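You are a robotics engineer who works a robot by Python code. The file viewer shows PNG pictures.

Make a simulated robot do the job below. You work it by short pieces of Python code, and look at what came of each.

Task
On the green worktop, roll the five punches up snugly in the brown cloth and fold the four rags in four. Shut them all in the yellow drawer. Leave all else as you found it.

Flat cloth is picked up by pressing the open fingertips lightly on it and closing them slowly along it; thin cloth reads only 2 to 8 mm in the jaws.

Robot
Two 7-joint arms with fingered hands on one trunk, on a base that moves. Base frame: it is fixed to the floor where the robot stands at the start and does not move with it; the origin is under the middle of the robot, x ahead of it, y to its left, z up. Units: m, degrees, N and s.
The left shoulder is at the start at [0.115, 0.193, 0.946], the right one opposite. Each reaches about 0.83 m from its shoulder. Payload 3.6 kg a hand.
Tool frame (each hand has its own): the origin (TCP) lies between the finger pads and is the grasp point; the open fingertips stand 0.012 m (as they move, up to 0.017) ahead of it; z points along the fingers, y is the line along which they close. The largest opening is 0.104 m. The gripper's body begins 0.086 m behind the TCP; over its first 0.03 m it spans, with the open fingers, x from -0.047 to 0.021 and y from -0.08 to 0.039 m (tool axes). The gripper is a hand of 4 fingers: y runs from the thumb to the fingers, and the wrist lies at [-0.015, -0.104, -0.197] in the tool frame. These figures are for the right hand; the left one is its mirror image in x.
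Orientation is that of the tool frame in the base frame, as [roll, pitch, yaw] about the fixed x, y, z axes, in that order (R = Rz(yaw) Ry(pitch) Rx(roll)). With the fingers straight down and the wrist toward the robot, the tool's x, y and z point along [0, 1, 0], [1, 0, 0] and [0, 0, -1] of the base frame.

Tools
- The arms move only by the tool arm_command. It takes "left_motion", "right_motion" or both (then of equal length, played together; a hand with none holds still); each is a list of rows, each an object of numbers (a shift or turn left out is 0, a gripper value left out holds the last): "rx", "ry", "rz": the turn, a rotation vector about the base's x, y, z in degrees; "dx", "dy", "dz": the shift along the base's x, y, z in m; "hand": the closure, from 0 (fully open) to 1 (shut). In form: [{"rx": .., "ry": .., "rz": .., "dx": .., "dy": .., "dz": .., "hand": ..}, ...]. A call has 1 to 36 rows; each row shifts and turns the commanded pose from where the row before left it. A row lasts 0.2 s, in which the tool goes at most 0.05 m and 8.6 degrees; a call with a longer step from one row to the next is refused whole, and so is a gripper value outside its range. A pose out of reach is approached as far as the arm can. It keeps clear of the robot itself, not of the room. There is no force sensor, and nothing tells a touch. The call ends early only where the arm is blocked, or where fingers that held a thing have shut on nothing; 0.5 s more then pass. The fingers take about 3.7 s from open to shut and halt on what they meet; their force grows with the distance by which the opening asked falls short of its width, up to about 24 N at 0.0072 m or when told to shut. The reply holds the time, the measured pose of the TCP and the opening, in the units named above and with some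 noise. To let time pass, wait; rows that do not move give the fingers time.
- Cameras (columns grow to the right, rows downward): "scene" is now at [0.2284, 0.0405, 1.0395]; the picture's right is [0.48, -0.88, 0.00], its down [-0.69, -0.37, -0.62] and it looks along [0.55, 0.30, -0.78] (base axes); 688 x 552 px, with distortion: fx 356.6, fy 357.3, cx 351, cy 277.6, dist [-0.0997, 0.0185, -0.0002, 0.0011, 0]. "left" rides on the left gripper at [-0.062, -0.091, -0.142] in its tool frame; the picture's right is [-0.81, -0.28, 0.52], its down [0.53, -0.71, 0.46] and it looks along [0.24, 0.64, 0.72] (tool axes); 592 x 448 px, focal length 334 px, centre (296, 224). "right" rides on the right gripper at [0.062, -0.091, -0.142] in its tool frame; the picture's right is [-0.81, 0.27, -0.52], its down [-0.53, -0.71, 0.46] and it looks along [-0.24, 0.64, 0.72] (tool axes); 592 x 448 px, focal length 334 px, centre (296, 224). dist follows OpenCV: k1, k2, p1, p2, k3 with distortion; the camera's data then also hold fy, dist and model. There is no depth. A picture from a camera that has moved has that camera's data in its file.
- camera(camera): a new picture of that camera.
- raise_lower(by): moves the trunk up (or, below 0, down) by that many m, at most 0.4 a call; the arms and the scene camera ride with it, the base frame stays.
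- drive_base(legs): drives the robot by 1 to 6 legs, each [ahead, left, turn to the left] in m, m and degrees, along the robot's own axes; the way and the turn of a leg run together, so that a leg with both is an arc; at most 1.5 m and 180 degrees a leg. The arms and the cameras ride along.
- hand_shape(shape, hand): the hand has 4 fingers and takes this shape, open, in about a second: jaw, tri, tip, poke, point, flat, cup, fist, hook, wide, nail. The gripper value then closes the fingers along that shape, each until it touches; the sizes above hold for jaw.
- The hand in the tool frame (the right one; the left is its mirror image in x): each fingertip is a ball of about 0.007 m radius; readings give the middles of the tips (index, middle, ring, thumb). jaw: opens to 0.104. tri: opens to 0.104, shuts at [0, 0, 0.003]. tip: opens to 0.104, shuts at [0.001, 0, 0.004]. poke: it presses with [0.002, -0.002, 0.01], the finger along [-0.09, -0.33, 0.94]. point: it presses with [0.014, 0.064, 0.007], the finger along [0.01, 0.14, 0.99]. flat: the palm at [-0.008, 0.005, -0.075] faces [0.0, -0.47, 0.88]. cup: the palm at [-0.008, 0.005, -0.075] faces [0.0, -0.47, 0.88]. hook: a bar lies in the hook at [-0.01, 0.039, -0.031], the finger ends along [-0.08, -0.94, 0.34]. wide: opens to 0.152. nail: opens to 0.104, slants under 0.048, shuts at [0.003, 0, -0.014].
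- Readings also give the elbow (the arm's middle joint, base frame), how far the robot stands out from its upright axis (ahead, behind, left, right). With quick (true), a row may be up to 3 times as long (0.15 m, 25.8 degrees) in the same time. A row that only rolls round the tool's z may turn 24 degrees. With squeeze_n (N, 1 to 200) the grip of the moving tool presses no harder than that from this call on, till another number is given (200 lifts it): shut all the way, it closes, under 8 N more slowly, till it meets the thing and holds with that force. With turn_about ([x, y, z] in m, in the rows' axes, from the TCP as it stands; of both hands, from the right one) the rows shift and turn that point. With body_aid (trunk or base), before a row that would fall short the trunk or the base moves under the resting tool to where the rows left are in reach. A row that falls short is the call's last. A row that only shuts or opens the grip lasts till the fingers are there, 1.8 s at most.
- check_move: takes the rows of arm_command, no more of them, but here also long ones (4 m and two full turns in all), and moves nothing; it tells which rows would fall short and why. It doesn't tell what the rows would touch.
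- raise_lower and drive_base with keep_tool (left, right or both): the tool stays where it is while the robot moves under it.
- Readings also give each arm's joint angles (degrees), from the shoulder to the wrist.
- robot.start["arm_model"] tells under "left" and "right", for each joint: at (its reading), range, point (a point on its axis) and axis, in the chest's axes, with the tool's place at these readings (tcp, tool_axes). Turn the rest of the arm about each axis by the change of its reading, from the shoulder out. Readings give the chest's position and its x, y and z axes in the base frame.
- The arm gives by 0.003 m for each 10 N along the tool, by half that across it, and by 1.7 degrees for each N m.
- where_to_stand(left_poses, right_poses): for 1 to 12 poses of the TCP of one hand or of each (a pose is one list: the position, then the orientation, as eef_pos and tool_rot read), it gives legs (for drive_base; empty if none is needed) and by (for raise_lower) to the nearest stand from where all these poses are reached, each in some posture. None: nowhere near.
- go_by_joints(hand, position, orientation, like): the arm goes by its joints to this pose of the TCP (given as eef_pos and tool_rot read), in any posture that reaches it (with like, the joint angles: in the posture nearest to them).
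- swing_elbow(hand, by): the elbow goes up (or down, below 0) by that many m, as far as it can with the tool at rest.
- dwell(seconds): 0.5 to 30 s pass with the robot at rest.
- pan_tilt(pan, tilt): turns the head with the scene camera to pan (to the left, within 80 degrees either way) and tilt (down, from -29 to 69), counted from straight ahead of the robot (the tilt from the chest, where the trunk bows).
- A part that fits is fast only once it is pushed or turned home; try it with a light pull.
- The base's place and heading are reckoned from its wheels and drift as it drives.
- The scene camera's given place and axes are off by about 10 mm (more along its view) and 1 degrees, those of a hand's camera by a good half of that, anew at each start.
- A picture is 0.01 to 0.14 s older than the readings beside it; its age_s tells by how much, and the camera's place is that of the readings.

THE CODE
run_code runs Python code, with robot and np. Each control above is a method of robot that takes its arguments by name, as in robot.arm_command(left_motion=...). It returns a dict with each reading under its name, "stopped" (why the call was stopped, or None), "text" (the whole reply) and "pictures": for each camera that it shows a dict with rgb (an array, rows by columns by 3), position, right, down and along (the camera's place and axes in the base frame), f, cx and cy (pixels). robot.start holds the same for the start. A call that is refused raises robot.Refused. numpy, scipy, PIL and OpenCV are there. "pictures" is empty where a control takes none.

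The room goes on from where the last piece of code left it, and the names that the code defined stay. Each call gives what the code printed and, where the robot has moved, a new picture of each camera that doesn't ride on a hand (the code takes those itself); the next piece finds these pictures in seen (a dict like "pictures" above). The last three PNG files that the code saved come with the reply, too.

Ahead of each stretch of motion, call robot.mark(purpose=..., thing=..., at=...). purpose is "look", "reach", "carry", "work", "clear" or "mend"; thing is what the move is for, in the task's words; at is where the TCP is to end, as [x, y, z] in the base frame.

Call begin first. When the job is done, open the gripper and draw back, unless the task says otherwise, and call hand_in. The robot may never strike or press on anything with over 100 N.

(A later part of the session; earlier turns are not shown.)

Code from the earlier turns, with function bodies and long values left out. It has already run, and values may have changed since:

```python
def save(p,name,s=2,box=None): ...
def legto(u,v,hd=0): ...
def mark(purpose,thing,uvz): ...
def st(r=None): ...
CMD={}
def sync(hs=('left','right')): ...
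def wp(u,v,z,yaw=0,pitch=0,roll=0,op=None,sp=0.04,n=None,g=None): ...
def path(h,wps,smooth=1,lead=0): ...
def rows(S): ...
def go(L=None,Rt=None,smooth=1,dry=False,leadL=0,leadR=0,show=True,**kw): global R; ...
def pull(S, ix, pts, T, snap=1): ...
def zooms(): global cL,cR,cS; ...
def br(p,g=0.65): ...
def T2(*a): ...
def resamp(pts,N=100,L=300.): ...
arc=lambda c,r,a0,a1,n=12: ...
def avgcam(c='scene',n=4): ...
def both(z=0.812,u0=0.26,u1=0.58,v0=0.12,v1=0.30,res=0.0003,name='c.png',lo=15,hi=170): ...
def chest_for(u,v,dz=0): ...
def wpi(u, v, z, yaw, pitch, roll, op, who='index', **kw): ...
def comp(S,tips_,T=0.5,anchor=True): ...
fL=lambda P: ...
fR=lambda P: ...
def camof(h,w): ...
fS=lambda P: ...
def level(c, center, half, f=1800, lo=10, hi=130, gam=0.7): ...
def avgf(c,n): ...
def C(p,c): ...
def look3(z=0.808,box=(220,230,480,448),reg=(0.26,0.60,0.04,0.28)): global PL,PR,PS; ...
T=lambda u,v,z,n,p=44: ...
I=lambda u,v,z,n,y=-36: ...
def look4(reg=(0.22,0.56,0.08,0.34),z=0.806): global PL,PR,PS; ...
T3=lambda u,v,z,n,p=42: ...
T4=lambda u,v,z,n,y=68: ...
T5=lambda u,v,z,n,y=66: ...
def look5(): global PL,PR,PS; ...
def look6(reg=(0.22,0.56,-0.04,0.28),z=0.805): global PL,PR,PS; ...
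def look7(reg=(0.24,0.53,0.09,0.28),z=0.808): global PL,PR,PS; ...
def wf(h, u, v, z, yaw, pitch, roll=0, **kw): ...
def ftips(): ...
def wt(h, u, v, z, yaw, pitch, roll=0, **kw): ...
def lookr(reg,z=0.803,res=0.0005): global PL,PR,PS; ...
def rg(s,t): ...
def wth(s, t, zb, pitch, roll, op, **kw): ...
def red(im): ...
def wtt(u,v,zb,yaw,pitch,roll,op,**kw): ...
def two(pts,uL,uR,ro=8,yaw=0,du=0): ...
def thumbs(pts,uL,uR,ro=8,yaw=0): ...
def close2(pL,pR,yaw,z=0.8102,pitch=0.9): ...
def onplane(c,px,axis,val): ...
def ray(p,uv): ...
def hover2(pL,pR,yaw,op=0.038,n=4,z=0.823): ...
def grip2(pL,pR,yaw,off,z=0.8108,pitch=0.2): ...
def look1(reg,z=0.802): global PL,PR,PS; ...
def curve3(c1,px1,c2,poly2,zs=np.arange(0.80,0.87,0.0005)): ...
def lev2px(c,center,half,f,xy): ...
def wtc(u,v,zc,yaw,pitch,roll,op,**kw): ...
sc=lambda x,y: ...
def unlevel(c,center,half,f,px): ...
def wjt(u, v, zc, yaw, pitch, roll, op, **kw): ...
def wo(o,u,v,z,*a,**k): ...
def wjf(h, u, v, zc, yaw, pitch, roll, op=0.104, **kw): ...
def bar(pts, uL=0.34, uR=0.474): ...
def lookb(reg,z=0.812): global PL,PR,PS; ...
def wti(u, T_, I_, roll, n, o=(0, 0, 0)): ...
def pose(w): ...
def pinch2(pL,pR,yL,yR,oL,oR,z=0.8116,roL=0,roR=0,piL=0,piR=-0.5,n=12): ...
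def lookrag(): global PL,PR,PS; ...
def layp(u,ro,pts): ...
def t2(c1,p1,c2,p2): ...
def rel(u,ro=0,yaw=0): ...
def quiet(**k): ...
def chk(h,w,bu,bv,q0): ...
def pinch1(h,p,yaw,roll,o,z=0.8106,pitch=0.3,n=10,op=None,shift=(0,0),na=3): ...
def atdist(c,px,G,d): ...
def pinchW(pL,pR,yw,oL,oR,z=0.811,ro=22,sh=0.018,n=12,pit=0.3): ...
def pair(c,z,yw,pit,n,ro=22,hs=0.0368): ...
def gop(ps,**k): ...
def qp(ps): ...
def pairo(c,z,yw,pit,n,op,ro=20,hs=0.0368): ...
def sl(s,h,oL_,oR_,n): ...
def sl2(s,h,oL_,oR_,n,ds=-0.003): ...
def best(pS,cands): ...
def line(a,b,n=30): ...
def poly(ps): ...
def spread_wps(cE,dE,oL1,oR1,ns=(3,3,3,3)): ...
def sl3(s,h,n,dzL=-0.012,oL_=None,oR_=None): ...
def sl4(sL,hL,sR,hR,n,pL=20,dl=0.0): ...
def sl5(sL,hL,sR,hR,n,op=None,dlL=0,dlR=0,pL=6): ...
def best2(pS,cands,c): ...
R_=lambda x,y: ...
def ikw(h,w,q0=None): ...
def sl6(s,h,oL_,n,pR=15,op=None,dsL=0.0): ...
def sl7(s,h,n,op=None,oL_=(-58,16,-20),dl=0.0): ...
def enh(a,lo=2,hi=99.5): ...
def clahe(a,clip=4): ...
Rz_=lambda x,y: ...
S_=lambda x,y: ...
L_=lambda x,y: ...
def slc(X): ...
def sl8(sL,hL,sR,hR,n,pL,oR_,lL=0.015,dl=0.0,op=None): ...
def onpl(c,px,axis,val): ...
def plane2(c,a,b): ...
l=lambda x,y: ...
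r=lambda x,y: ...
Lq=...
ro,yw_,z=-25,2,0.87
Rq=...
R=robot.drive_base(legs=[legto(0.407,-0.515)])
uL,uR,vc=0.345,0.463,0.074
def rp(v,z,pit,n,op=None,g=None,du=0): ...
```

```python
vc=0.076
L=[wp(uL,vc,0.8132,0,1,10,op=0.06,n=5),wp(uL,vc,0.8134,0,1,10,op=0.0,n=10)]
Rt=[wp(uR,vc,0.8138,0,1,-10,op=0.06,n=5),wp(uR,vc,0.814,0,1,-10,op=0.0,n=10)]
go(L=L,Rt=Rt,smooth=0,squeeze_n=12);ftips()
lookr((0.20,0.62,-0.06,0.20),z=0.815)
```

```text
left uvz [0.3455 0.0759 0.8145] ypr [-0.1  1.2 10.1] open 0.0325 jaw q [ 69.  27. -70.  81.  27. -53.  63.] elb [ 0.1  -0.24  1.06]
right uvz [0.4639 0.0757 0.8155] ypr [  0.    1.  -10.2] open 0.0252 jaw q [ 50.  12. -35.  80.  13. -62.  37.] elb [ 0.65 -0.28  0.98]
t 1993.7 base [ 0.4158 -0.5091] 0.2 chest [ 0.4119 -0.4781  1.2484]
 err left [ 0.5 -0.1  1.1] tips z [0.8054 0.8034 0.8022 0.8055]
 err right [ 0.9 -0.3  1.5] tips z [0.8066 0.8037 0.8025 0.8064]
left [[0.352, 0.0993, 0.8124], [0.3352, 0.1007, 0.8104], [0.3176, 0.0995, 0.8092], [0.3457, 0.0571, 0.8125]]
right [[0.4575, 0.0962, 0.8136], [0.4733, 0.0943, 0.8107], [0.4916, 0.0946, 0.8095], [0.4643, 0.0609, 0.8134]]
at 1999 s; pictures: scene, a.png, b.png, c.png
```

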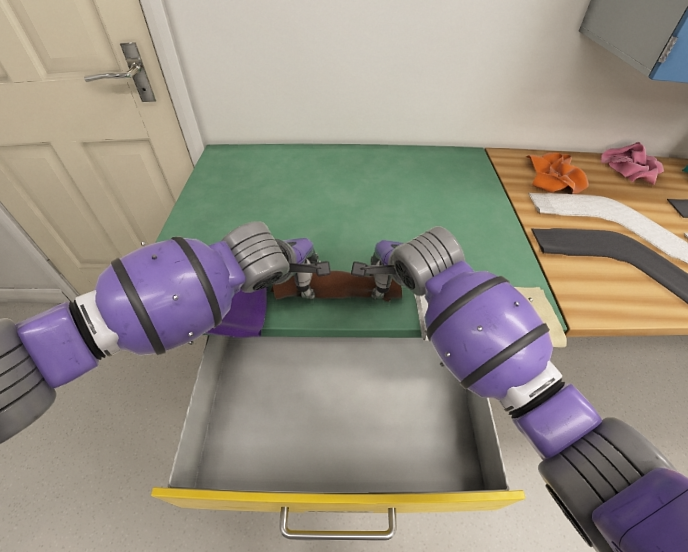

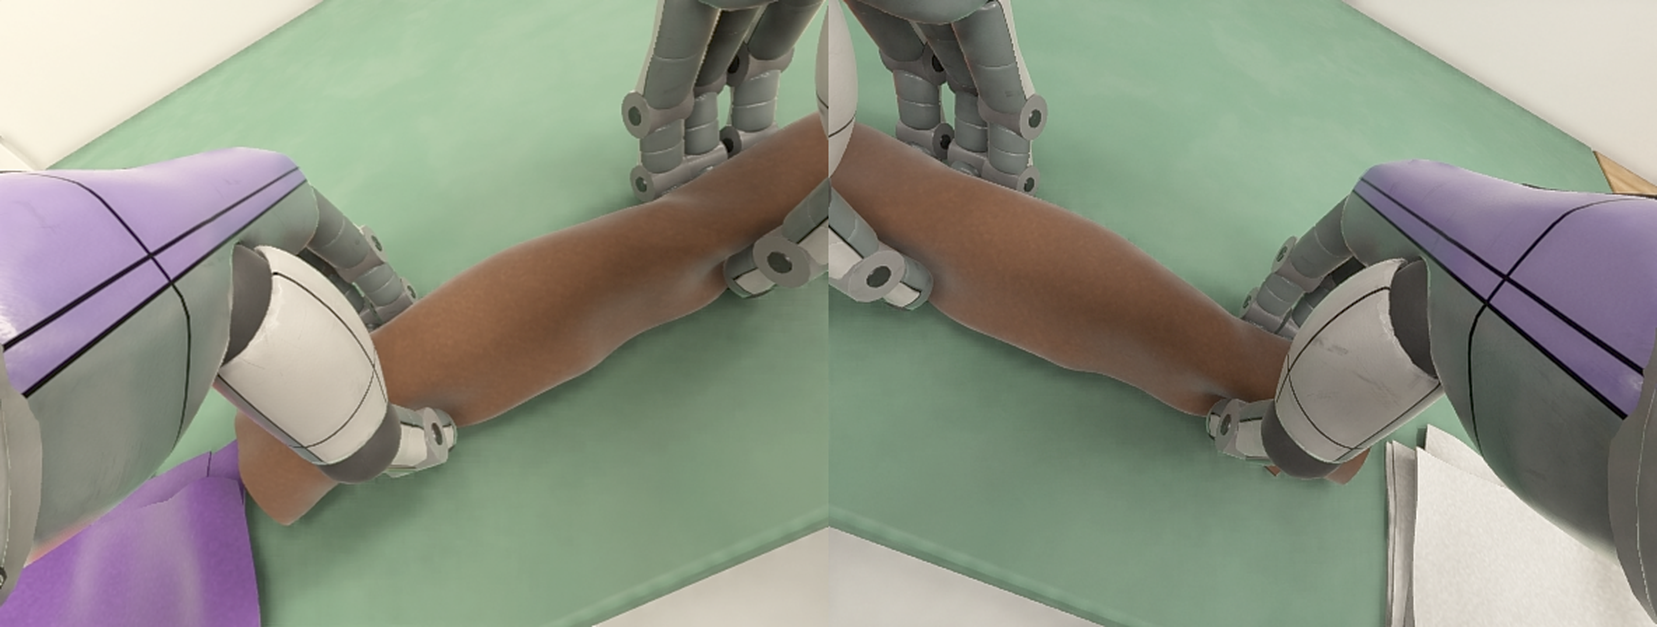

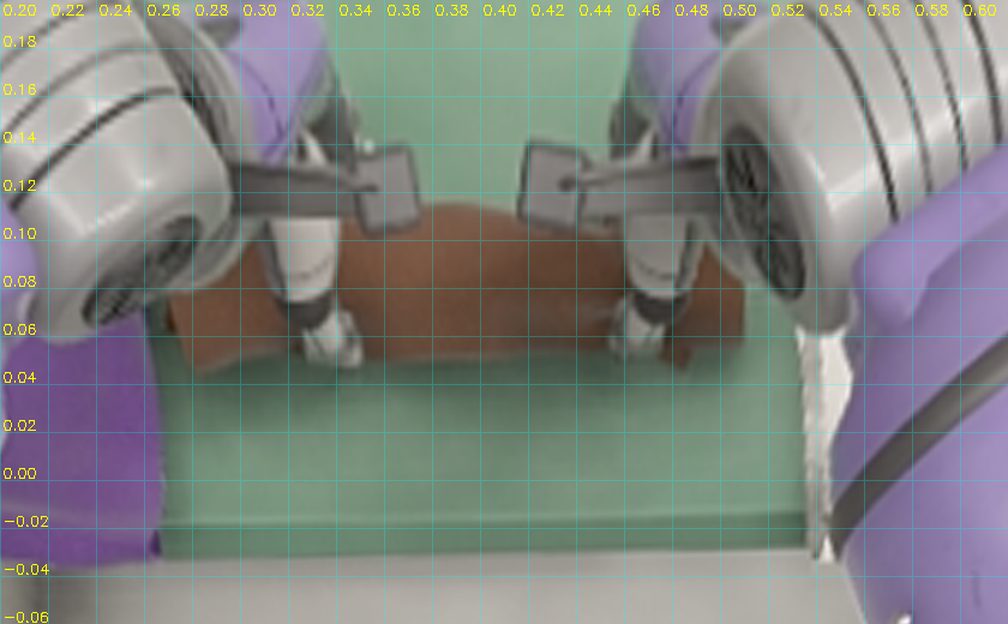

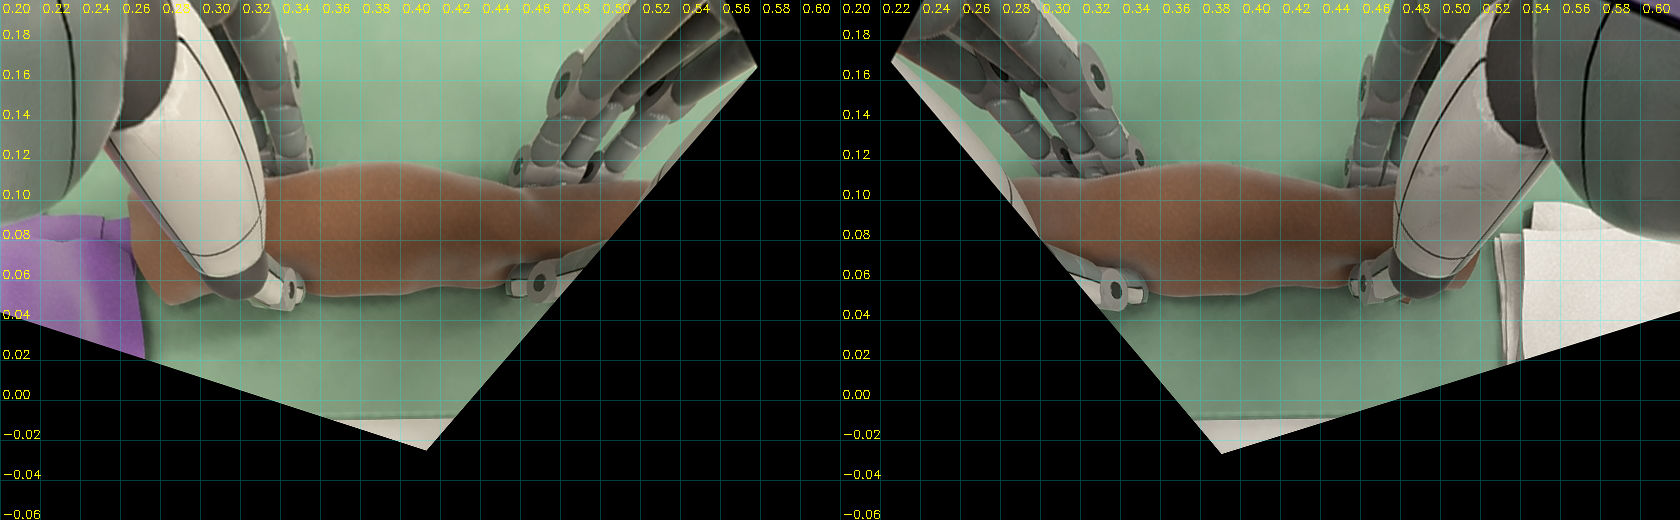

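```python
mark('carry','roll of punches',(uL,vc,0.84))
gop([rp(vc,0.822,1,2),rp(vc,0.84,1,3)],squeeze_n=12);ftips()
lookr((0.20,0.62,-0.06,0.20),z=0.83)
```

```text
left uvz [0.3454 0.0765 0.8396] ypr [-0.   1.1 10. ] open 0.0203 jaw q [ 71.  29. -69.  84.  28. -56.  62.] elb [ 0.09 -0.23  1.06]
right uvz [0.4638 0.0763 0.8393] ypr [ -0.1   1.  -10.2] open 0.0217 jaw q [ 51.  13. -34.  84.  14. -66.  37.] elb [ 0.66 -0.28  0.99]
t 2000.9 base [ 0.4158 -0.5092] 0.2 chest [ 0.4118 -0.4773  1.2483]
 err left [ 0.4  0.5 -0.4] tips z [0.8309 0.8283 0.8282 0.8302]
 err right [ 0.8  0.3 -0.7] tips z [0.8296 0.8278 0.8286 0.8313]
left [[0.3518, 0.0911, 0.8379], [0.3348, 0.0965, 0.8353], [0.3177, 0.0978, 0.8352], [0.346, 0.0658, 0.8372]]
right [[0.4573, 0.0961, 0.8366], [0.4738, 0.0929, 0.8348], [0.4905, 0.0908, 0.8356], [0.4622, 0.067, 0.8383]]
at 2002 s; pictures: scene, a.png, b.png, c.png
```

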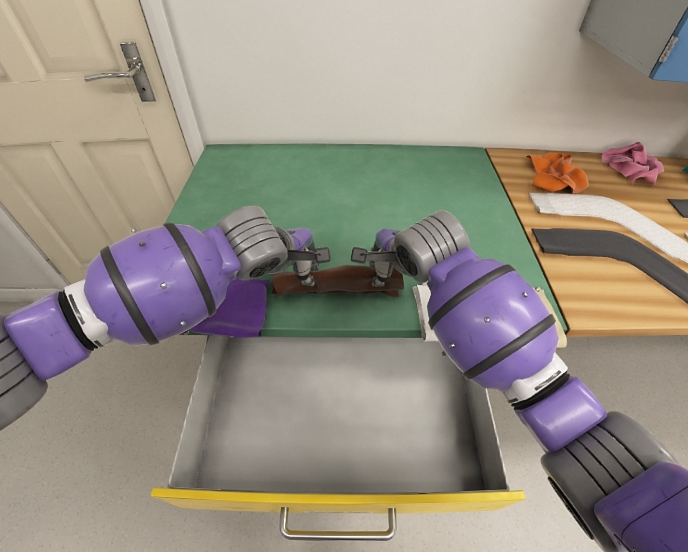

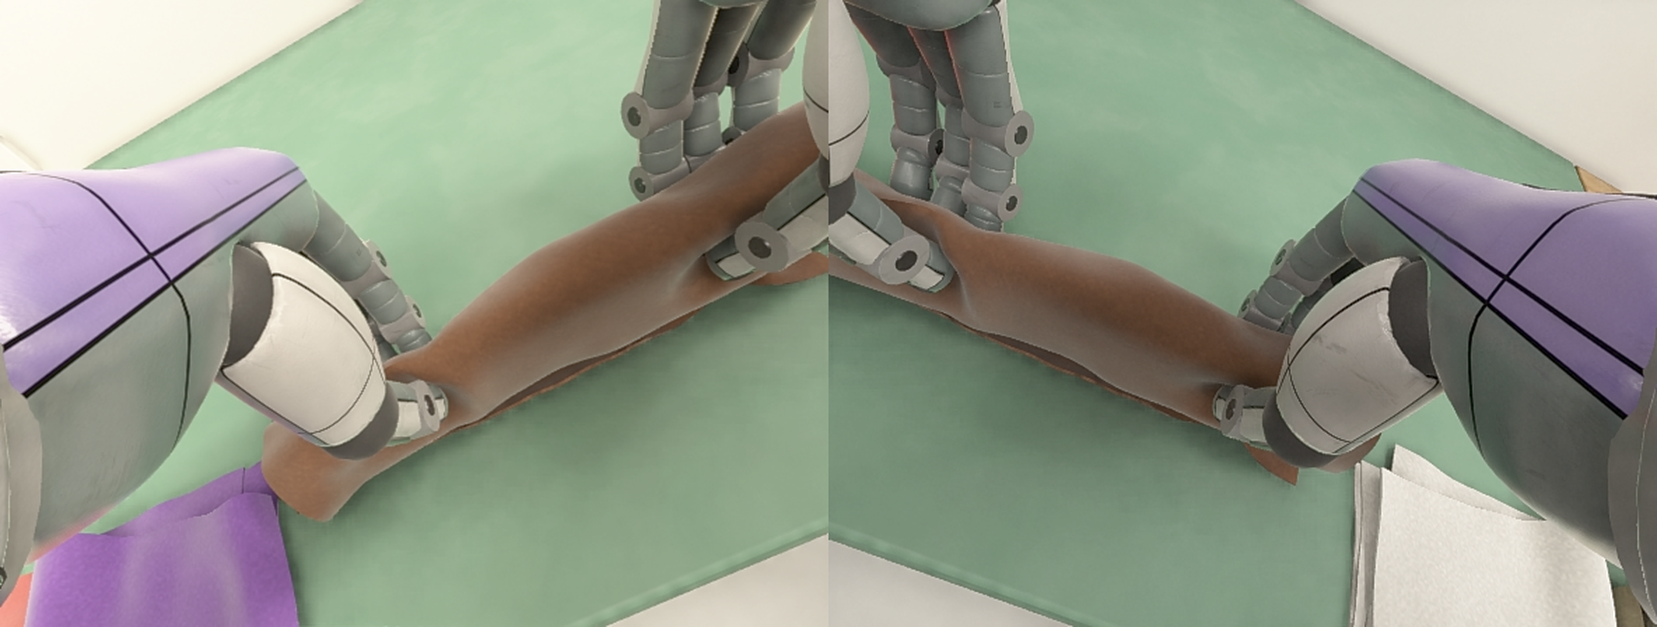

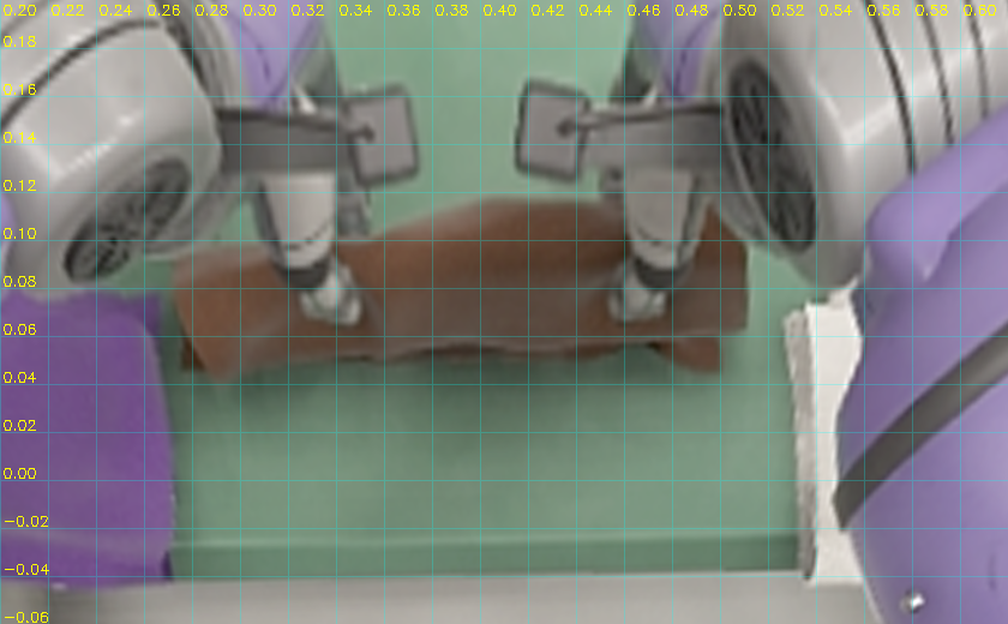

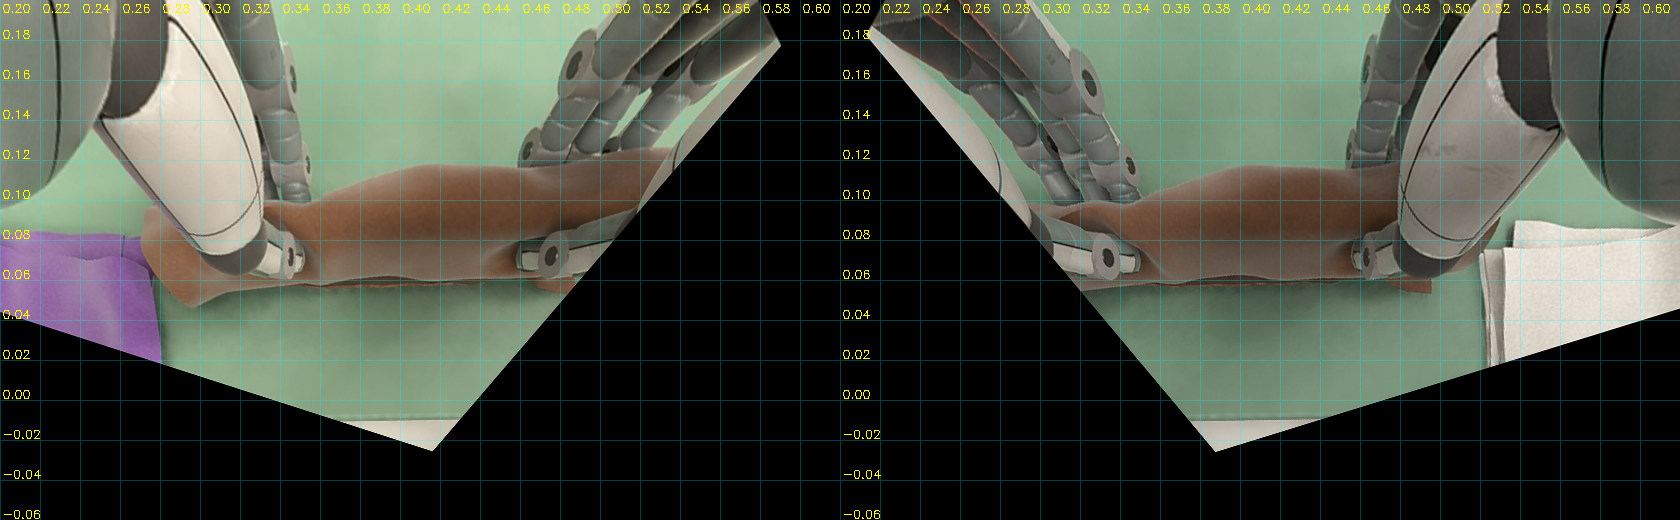

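```python
PS,PL,PR=avgcam('scene',5),avgcam('left',4),avgcam('right',4);zooms()
save(br(PL,0.5)['rgb'],'a.png',3.6,box=(170,60,592,400))
save(br(PR,0.5)['rgb'],'b.png',3.6,box=(0,60,422,400))
save(br(PS,0.5)['rgb'],'c.png',9,box=(260,235,420,315))
print(R['left_opening'],R['right_opening'])
```

```text
0.0203 0.0217
at 2002 s; pictures: a.png, b.png, c.png
```

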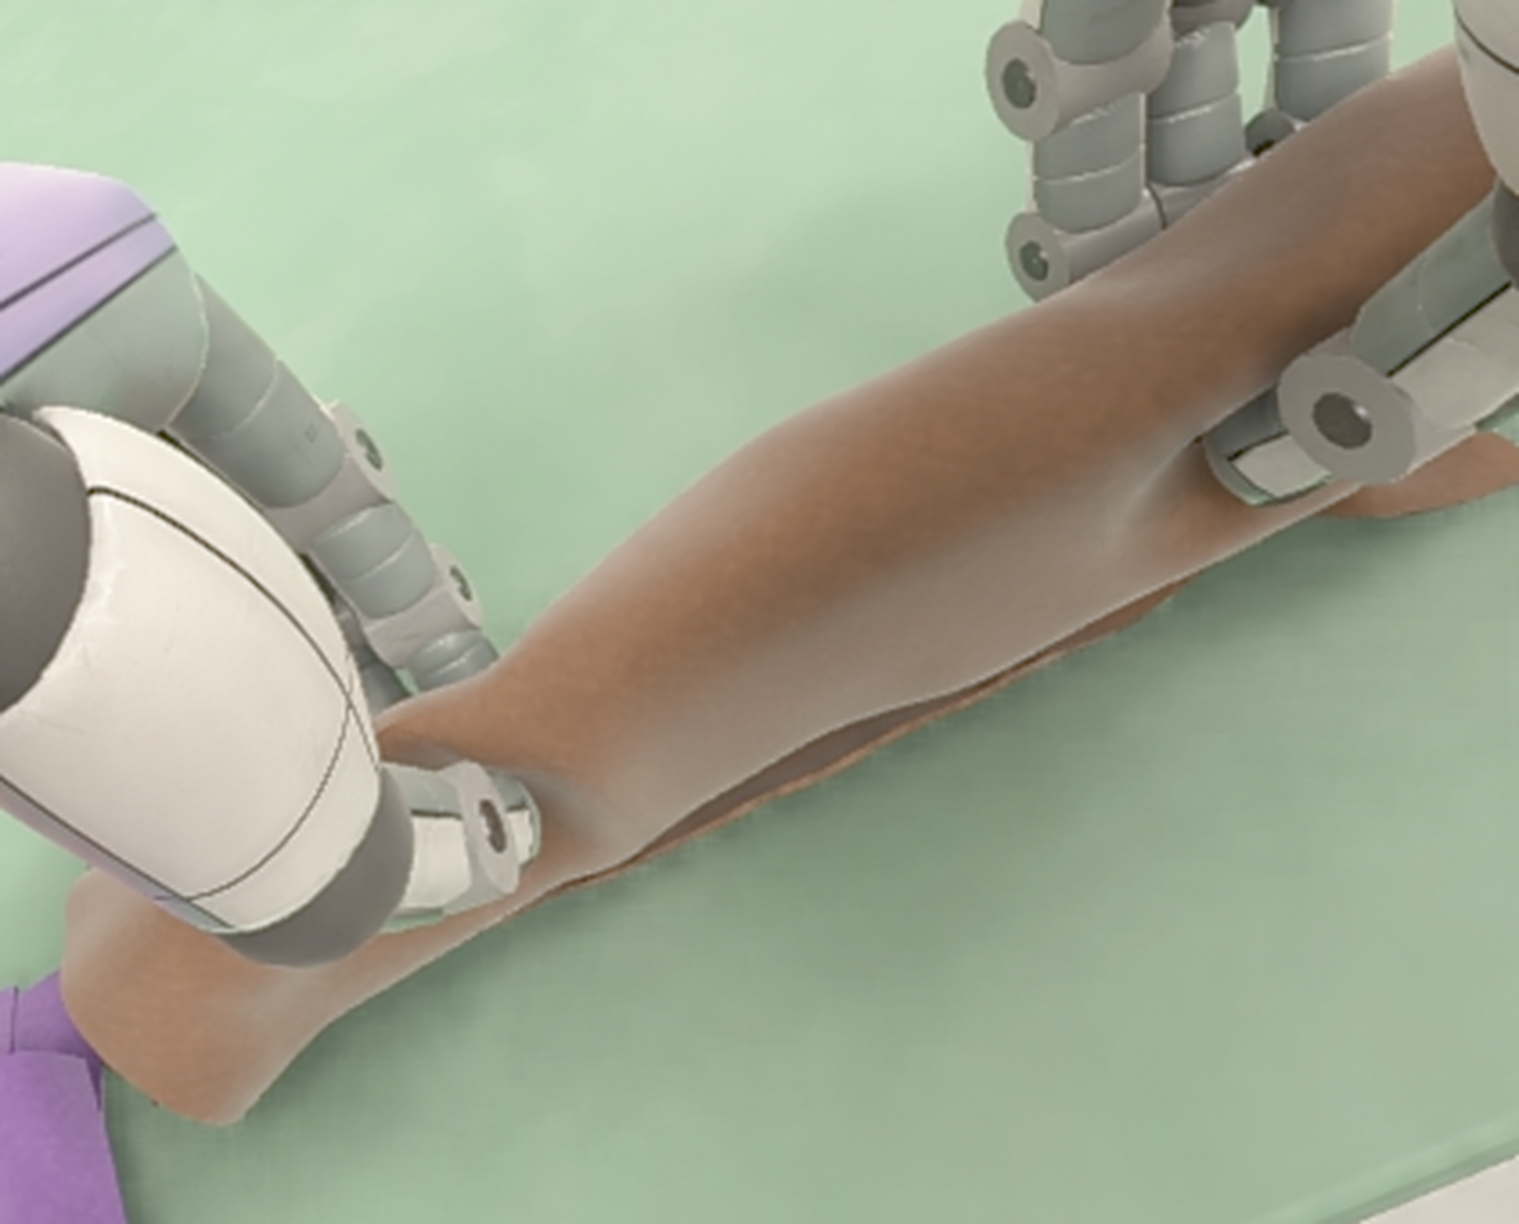

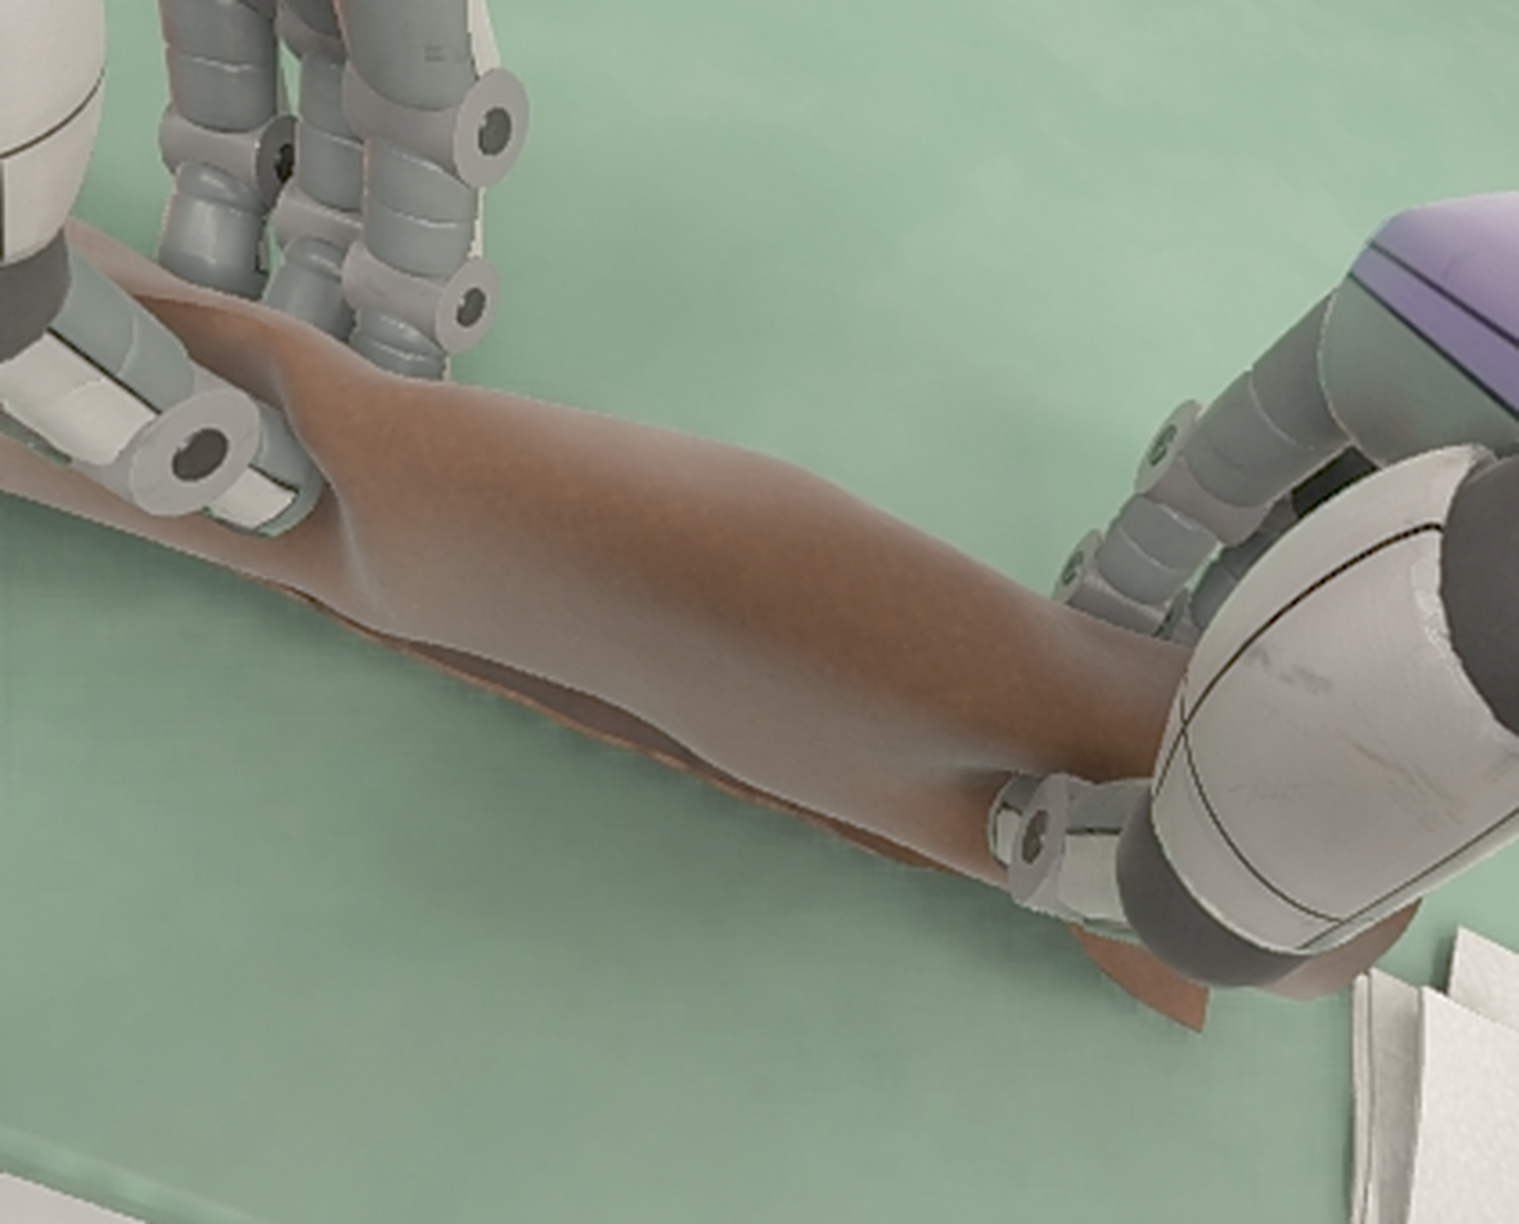

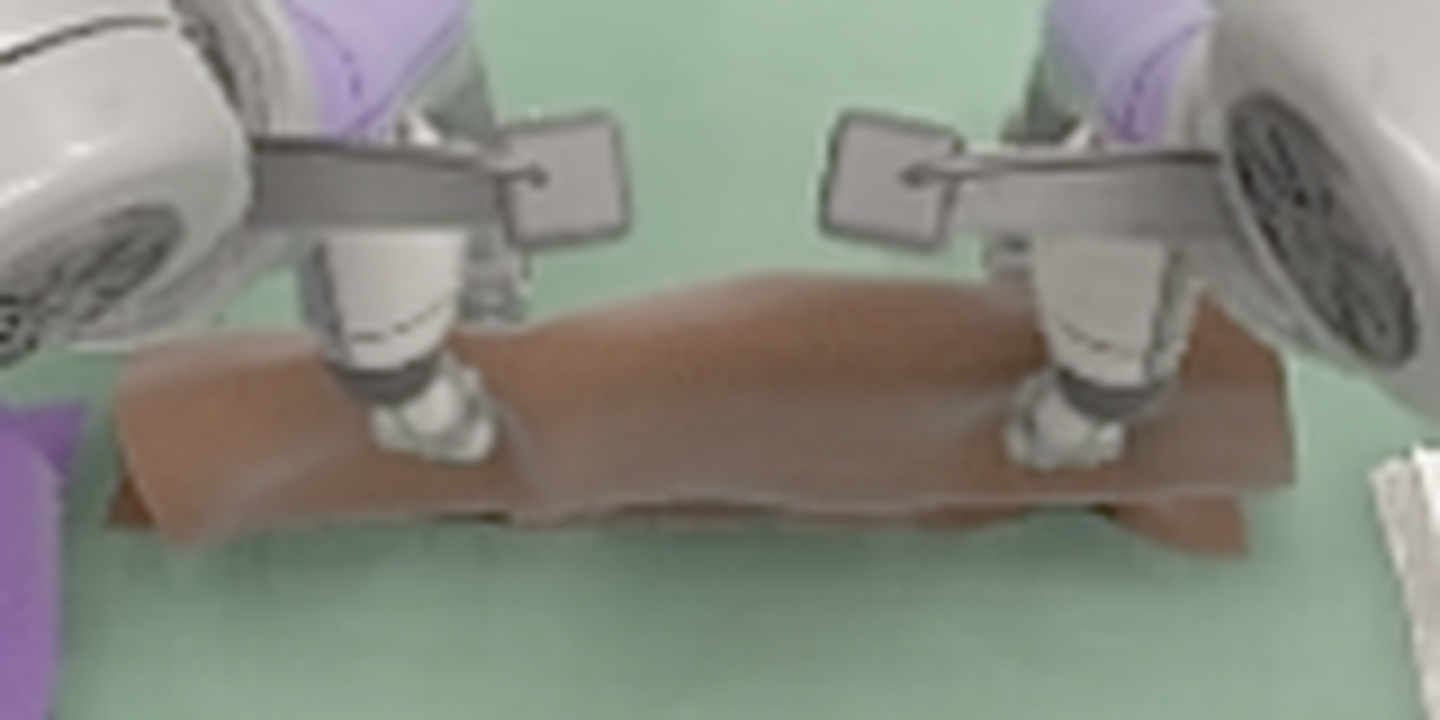

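```python
mark('mend','roll of punches',(uL,vc,0.811))
L=[wp(uL,0.077,0.830,0,1,11,n=2),wp(uL,0.077,0.829,0,1,14,op=0.072,n=10),wp(uL+0.002,0.077,0.8125,0,0.5,17,op=0.072,n=3)]
Rt=[wp(uR,vc,0.837,0,1,-10,n=2),wp(uR,vc,0.837,0,1,-10,n=13)]
go(L=L,Rt=Rt,smooth=0,squeeze_n=12);ftips()
lookr((0.20,0.62,-0.06,0.20),z=0.82)
save(br(PR,0.5)['rgb'],'b.png',3,box=(0,60,422,400))
save(br(PS,0.5)['rgb'],'c.png',9,box=(260,235,420,325))
```

```text
left uvz [0.3471 0.0782 0.8157] ypr [ 0.2  1.  16.9] open 0.0731 jaw q [ 68.  29. -68.  80.  31. -46.  62.] elb [ 0.09 -0.24  1.06]
right uvz [0.4633 0.0757 0.8372] ypr [ -0.1   1.  -10.2] open 0.0174 jaw q [ 51.  13. -34.  84.  13. -66.  37.] elb [ 0.66 -0.28  0.99]
t 2005.4 base [ 0.4158 -0.5092] 0.2 chest [ 0.4116 -0.4783  1.2485]
 err left [0.1 1.2 3.2] tips z [0.8077 0.8023 0.8014 0.8051]
 err right [ 0.3 -0.3  0.2] tips z [0.8272 0.8256 0.8265 0.8303]
left [[0.3541, 0.1209, 0.8147], [0.3372, 0.1215, 0.8093], [0.3214, 0.1216, 0.8084], [0.3479, 0.0343, 0.8121]]
right [[0.4563, 0.0935, 0.8342], [0.4731, 0.0898, 0.8326], [0.49, 0.0902, 0.8335], [0.4637, 0.0683, 0.8373]]
at 2010 s; pictures: scene, a.png, b.png, c.png
```

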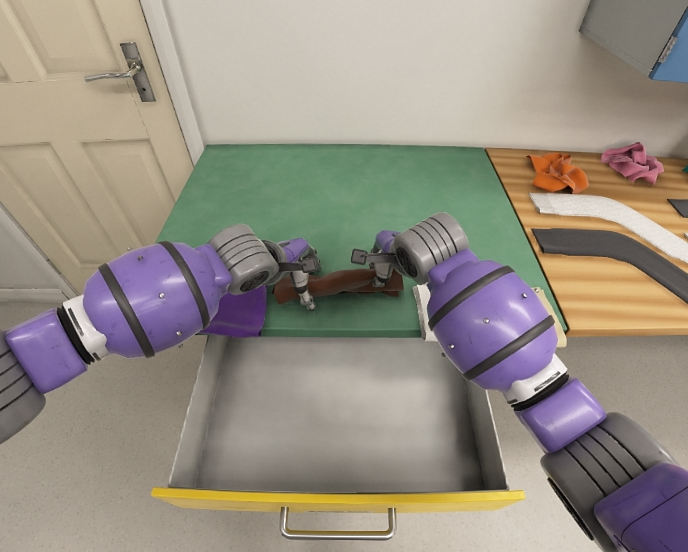

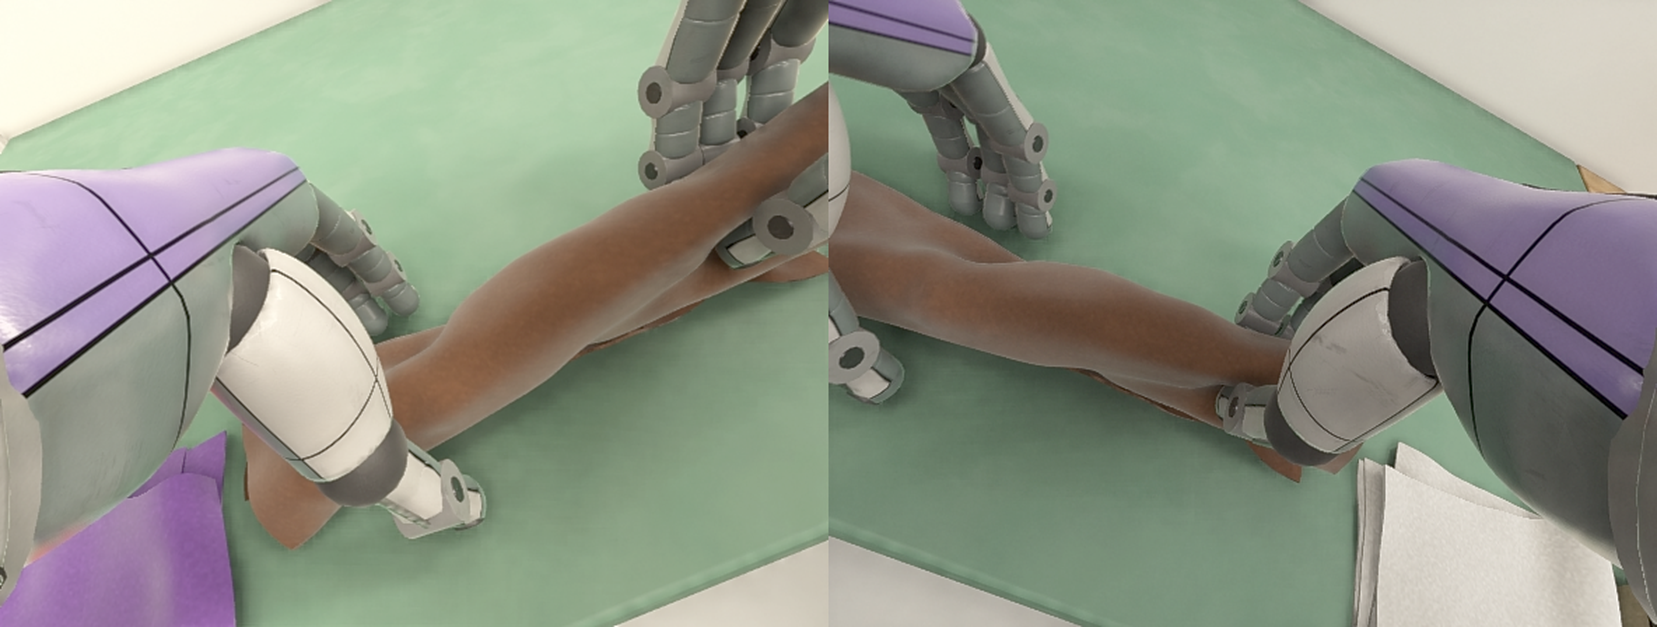

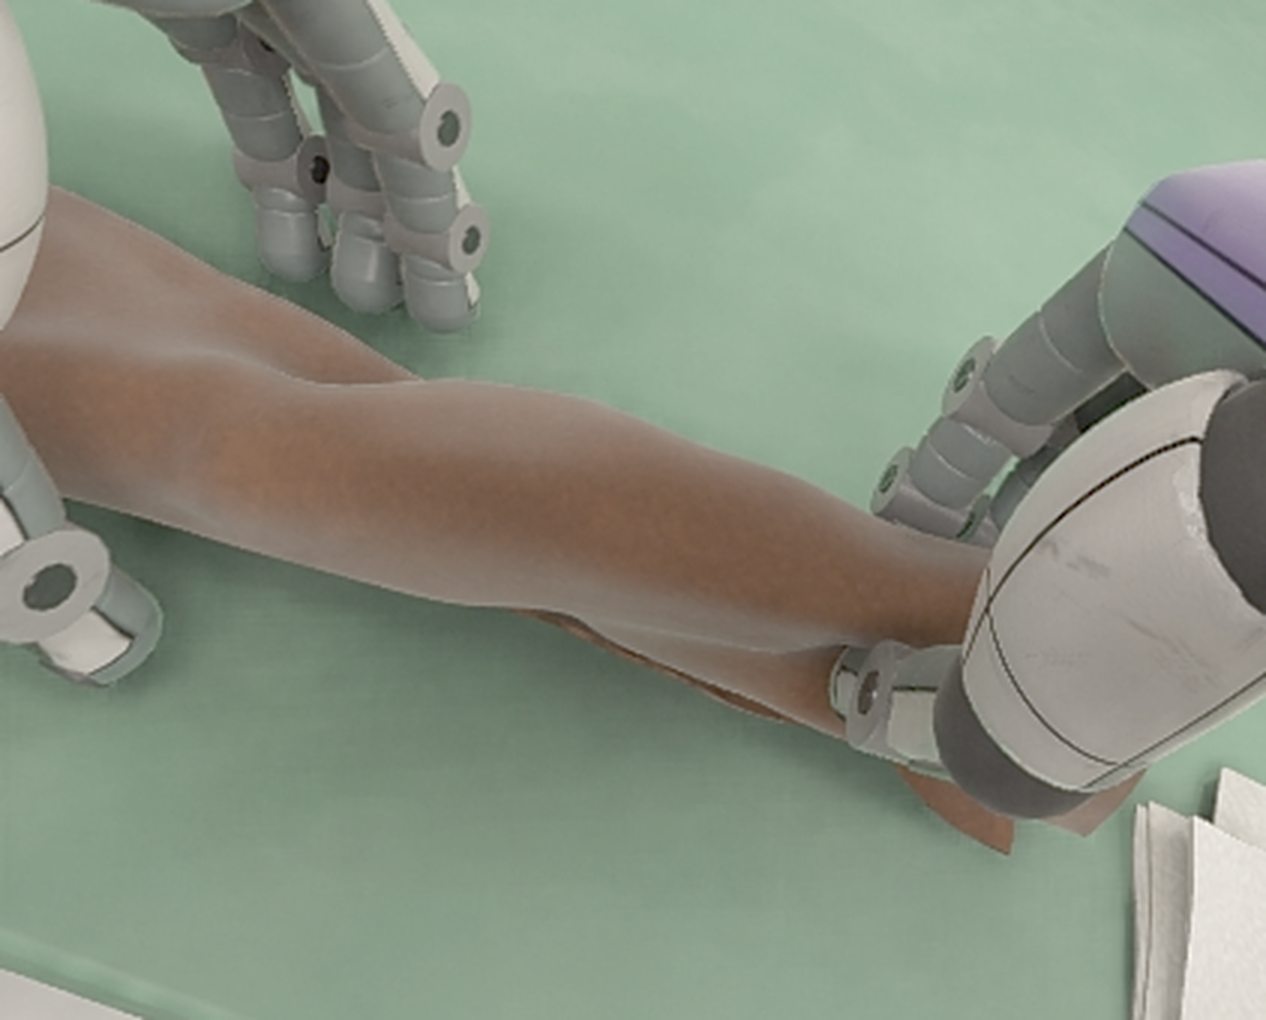

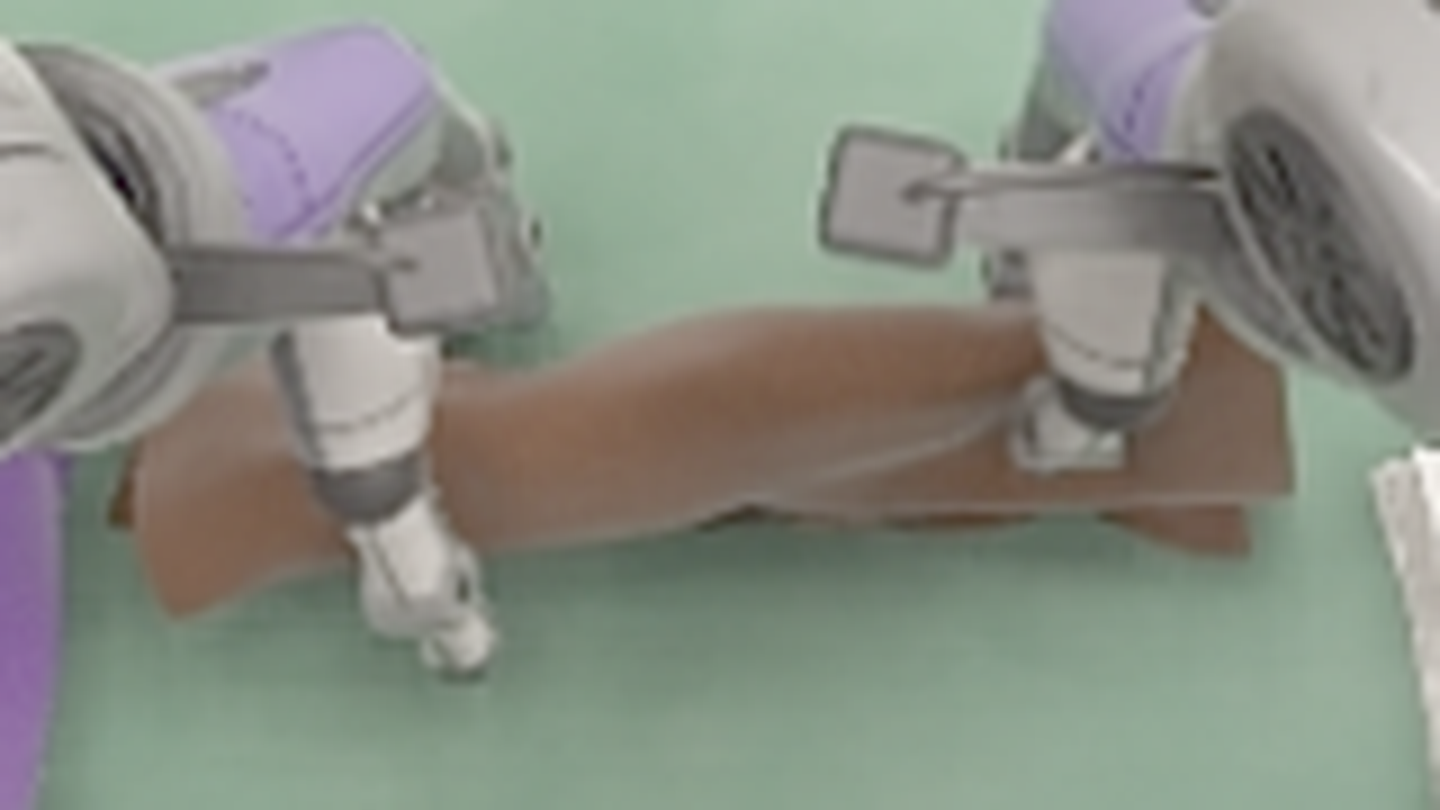

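```python
L=[wp(0.342,0.077,0.8118,0,0,3,op=0.068,n=3),wp(0.342,0.077,0.8105,0,0,3,op=0.05,n=4),wp(0.342,0.077,0.8105,0,0,3,op=0.0,n=10)]
print(quiet(L=L))
go(L=L,smooth=0,squeeze_n=14);ftips()
lookr((0.20,0.62,-0.06,0.20),z=0.82)
save(br(PR,0.5)['rgb'],'b.png',3,box=(0,60,422,400))
save(br(PS,0.5)['rgb'],'c.png',9,box=(260,235,420,325))
```

```text
(True, 'rows 17 in reach\n')
left uvz [0.3428 0.0776 0.8118] ypr [-0.1  0.3  3. ] open 0.02 jaw q [ 71.  25. -72.  79.  24. -59.  62.] elb [ 0.11 -0.23  1.06]
right uvz [0.4636 0.0762 0.8371] ypr [ -0.1   1.  -10.2] open 0.0159 jaw q [ 51.  13. -34.  84.  13. -66.  37.] elb [ 0.66 -0.28  0.99]
t 2017.9 base [ 0.4158 -0.5091] 0.2 chest [ 0.4118 -0.4776  1.2483]
 err left [0.8 0.6 1.3] tips z [0.8013 0.8015 0.8032 0.8032]
left [[0.3488, 0.0926, 0.8083], [0.3323, 0.0941, 0.8085], [0.3158, 0.0952, 0.8102], [0.3442, 0.0653, 0.8102]]
right [[0.4559, 0.0924, 0.8345], [0.4744, 0.0905, 0.8333], [0.4903, 0.0906, 0.8334], [0.4622, 0.0702, 0.8379]]
at 2023 s; pictures: scene, a.png, b.png, c.png
```

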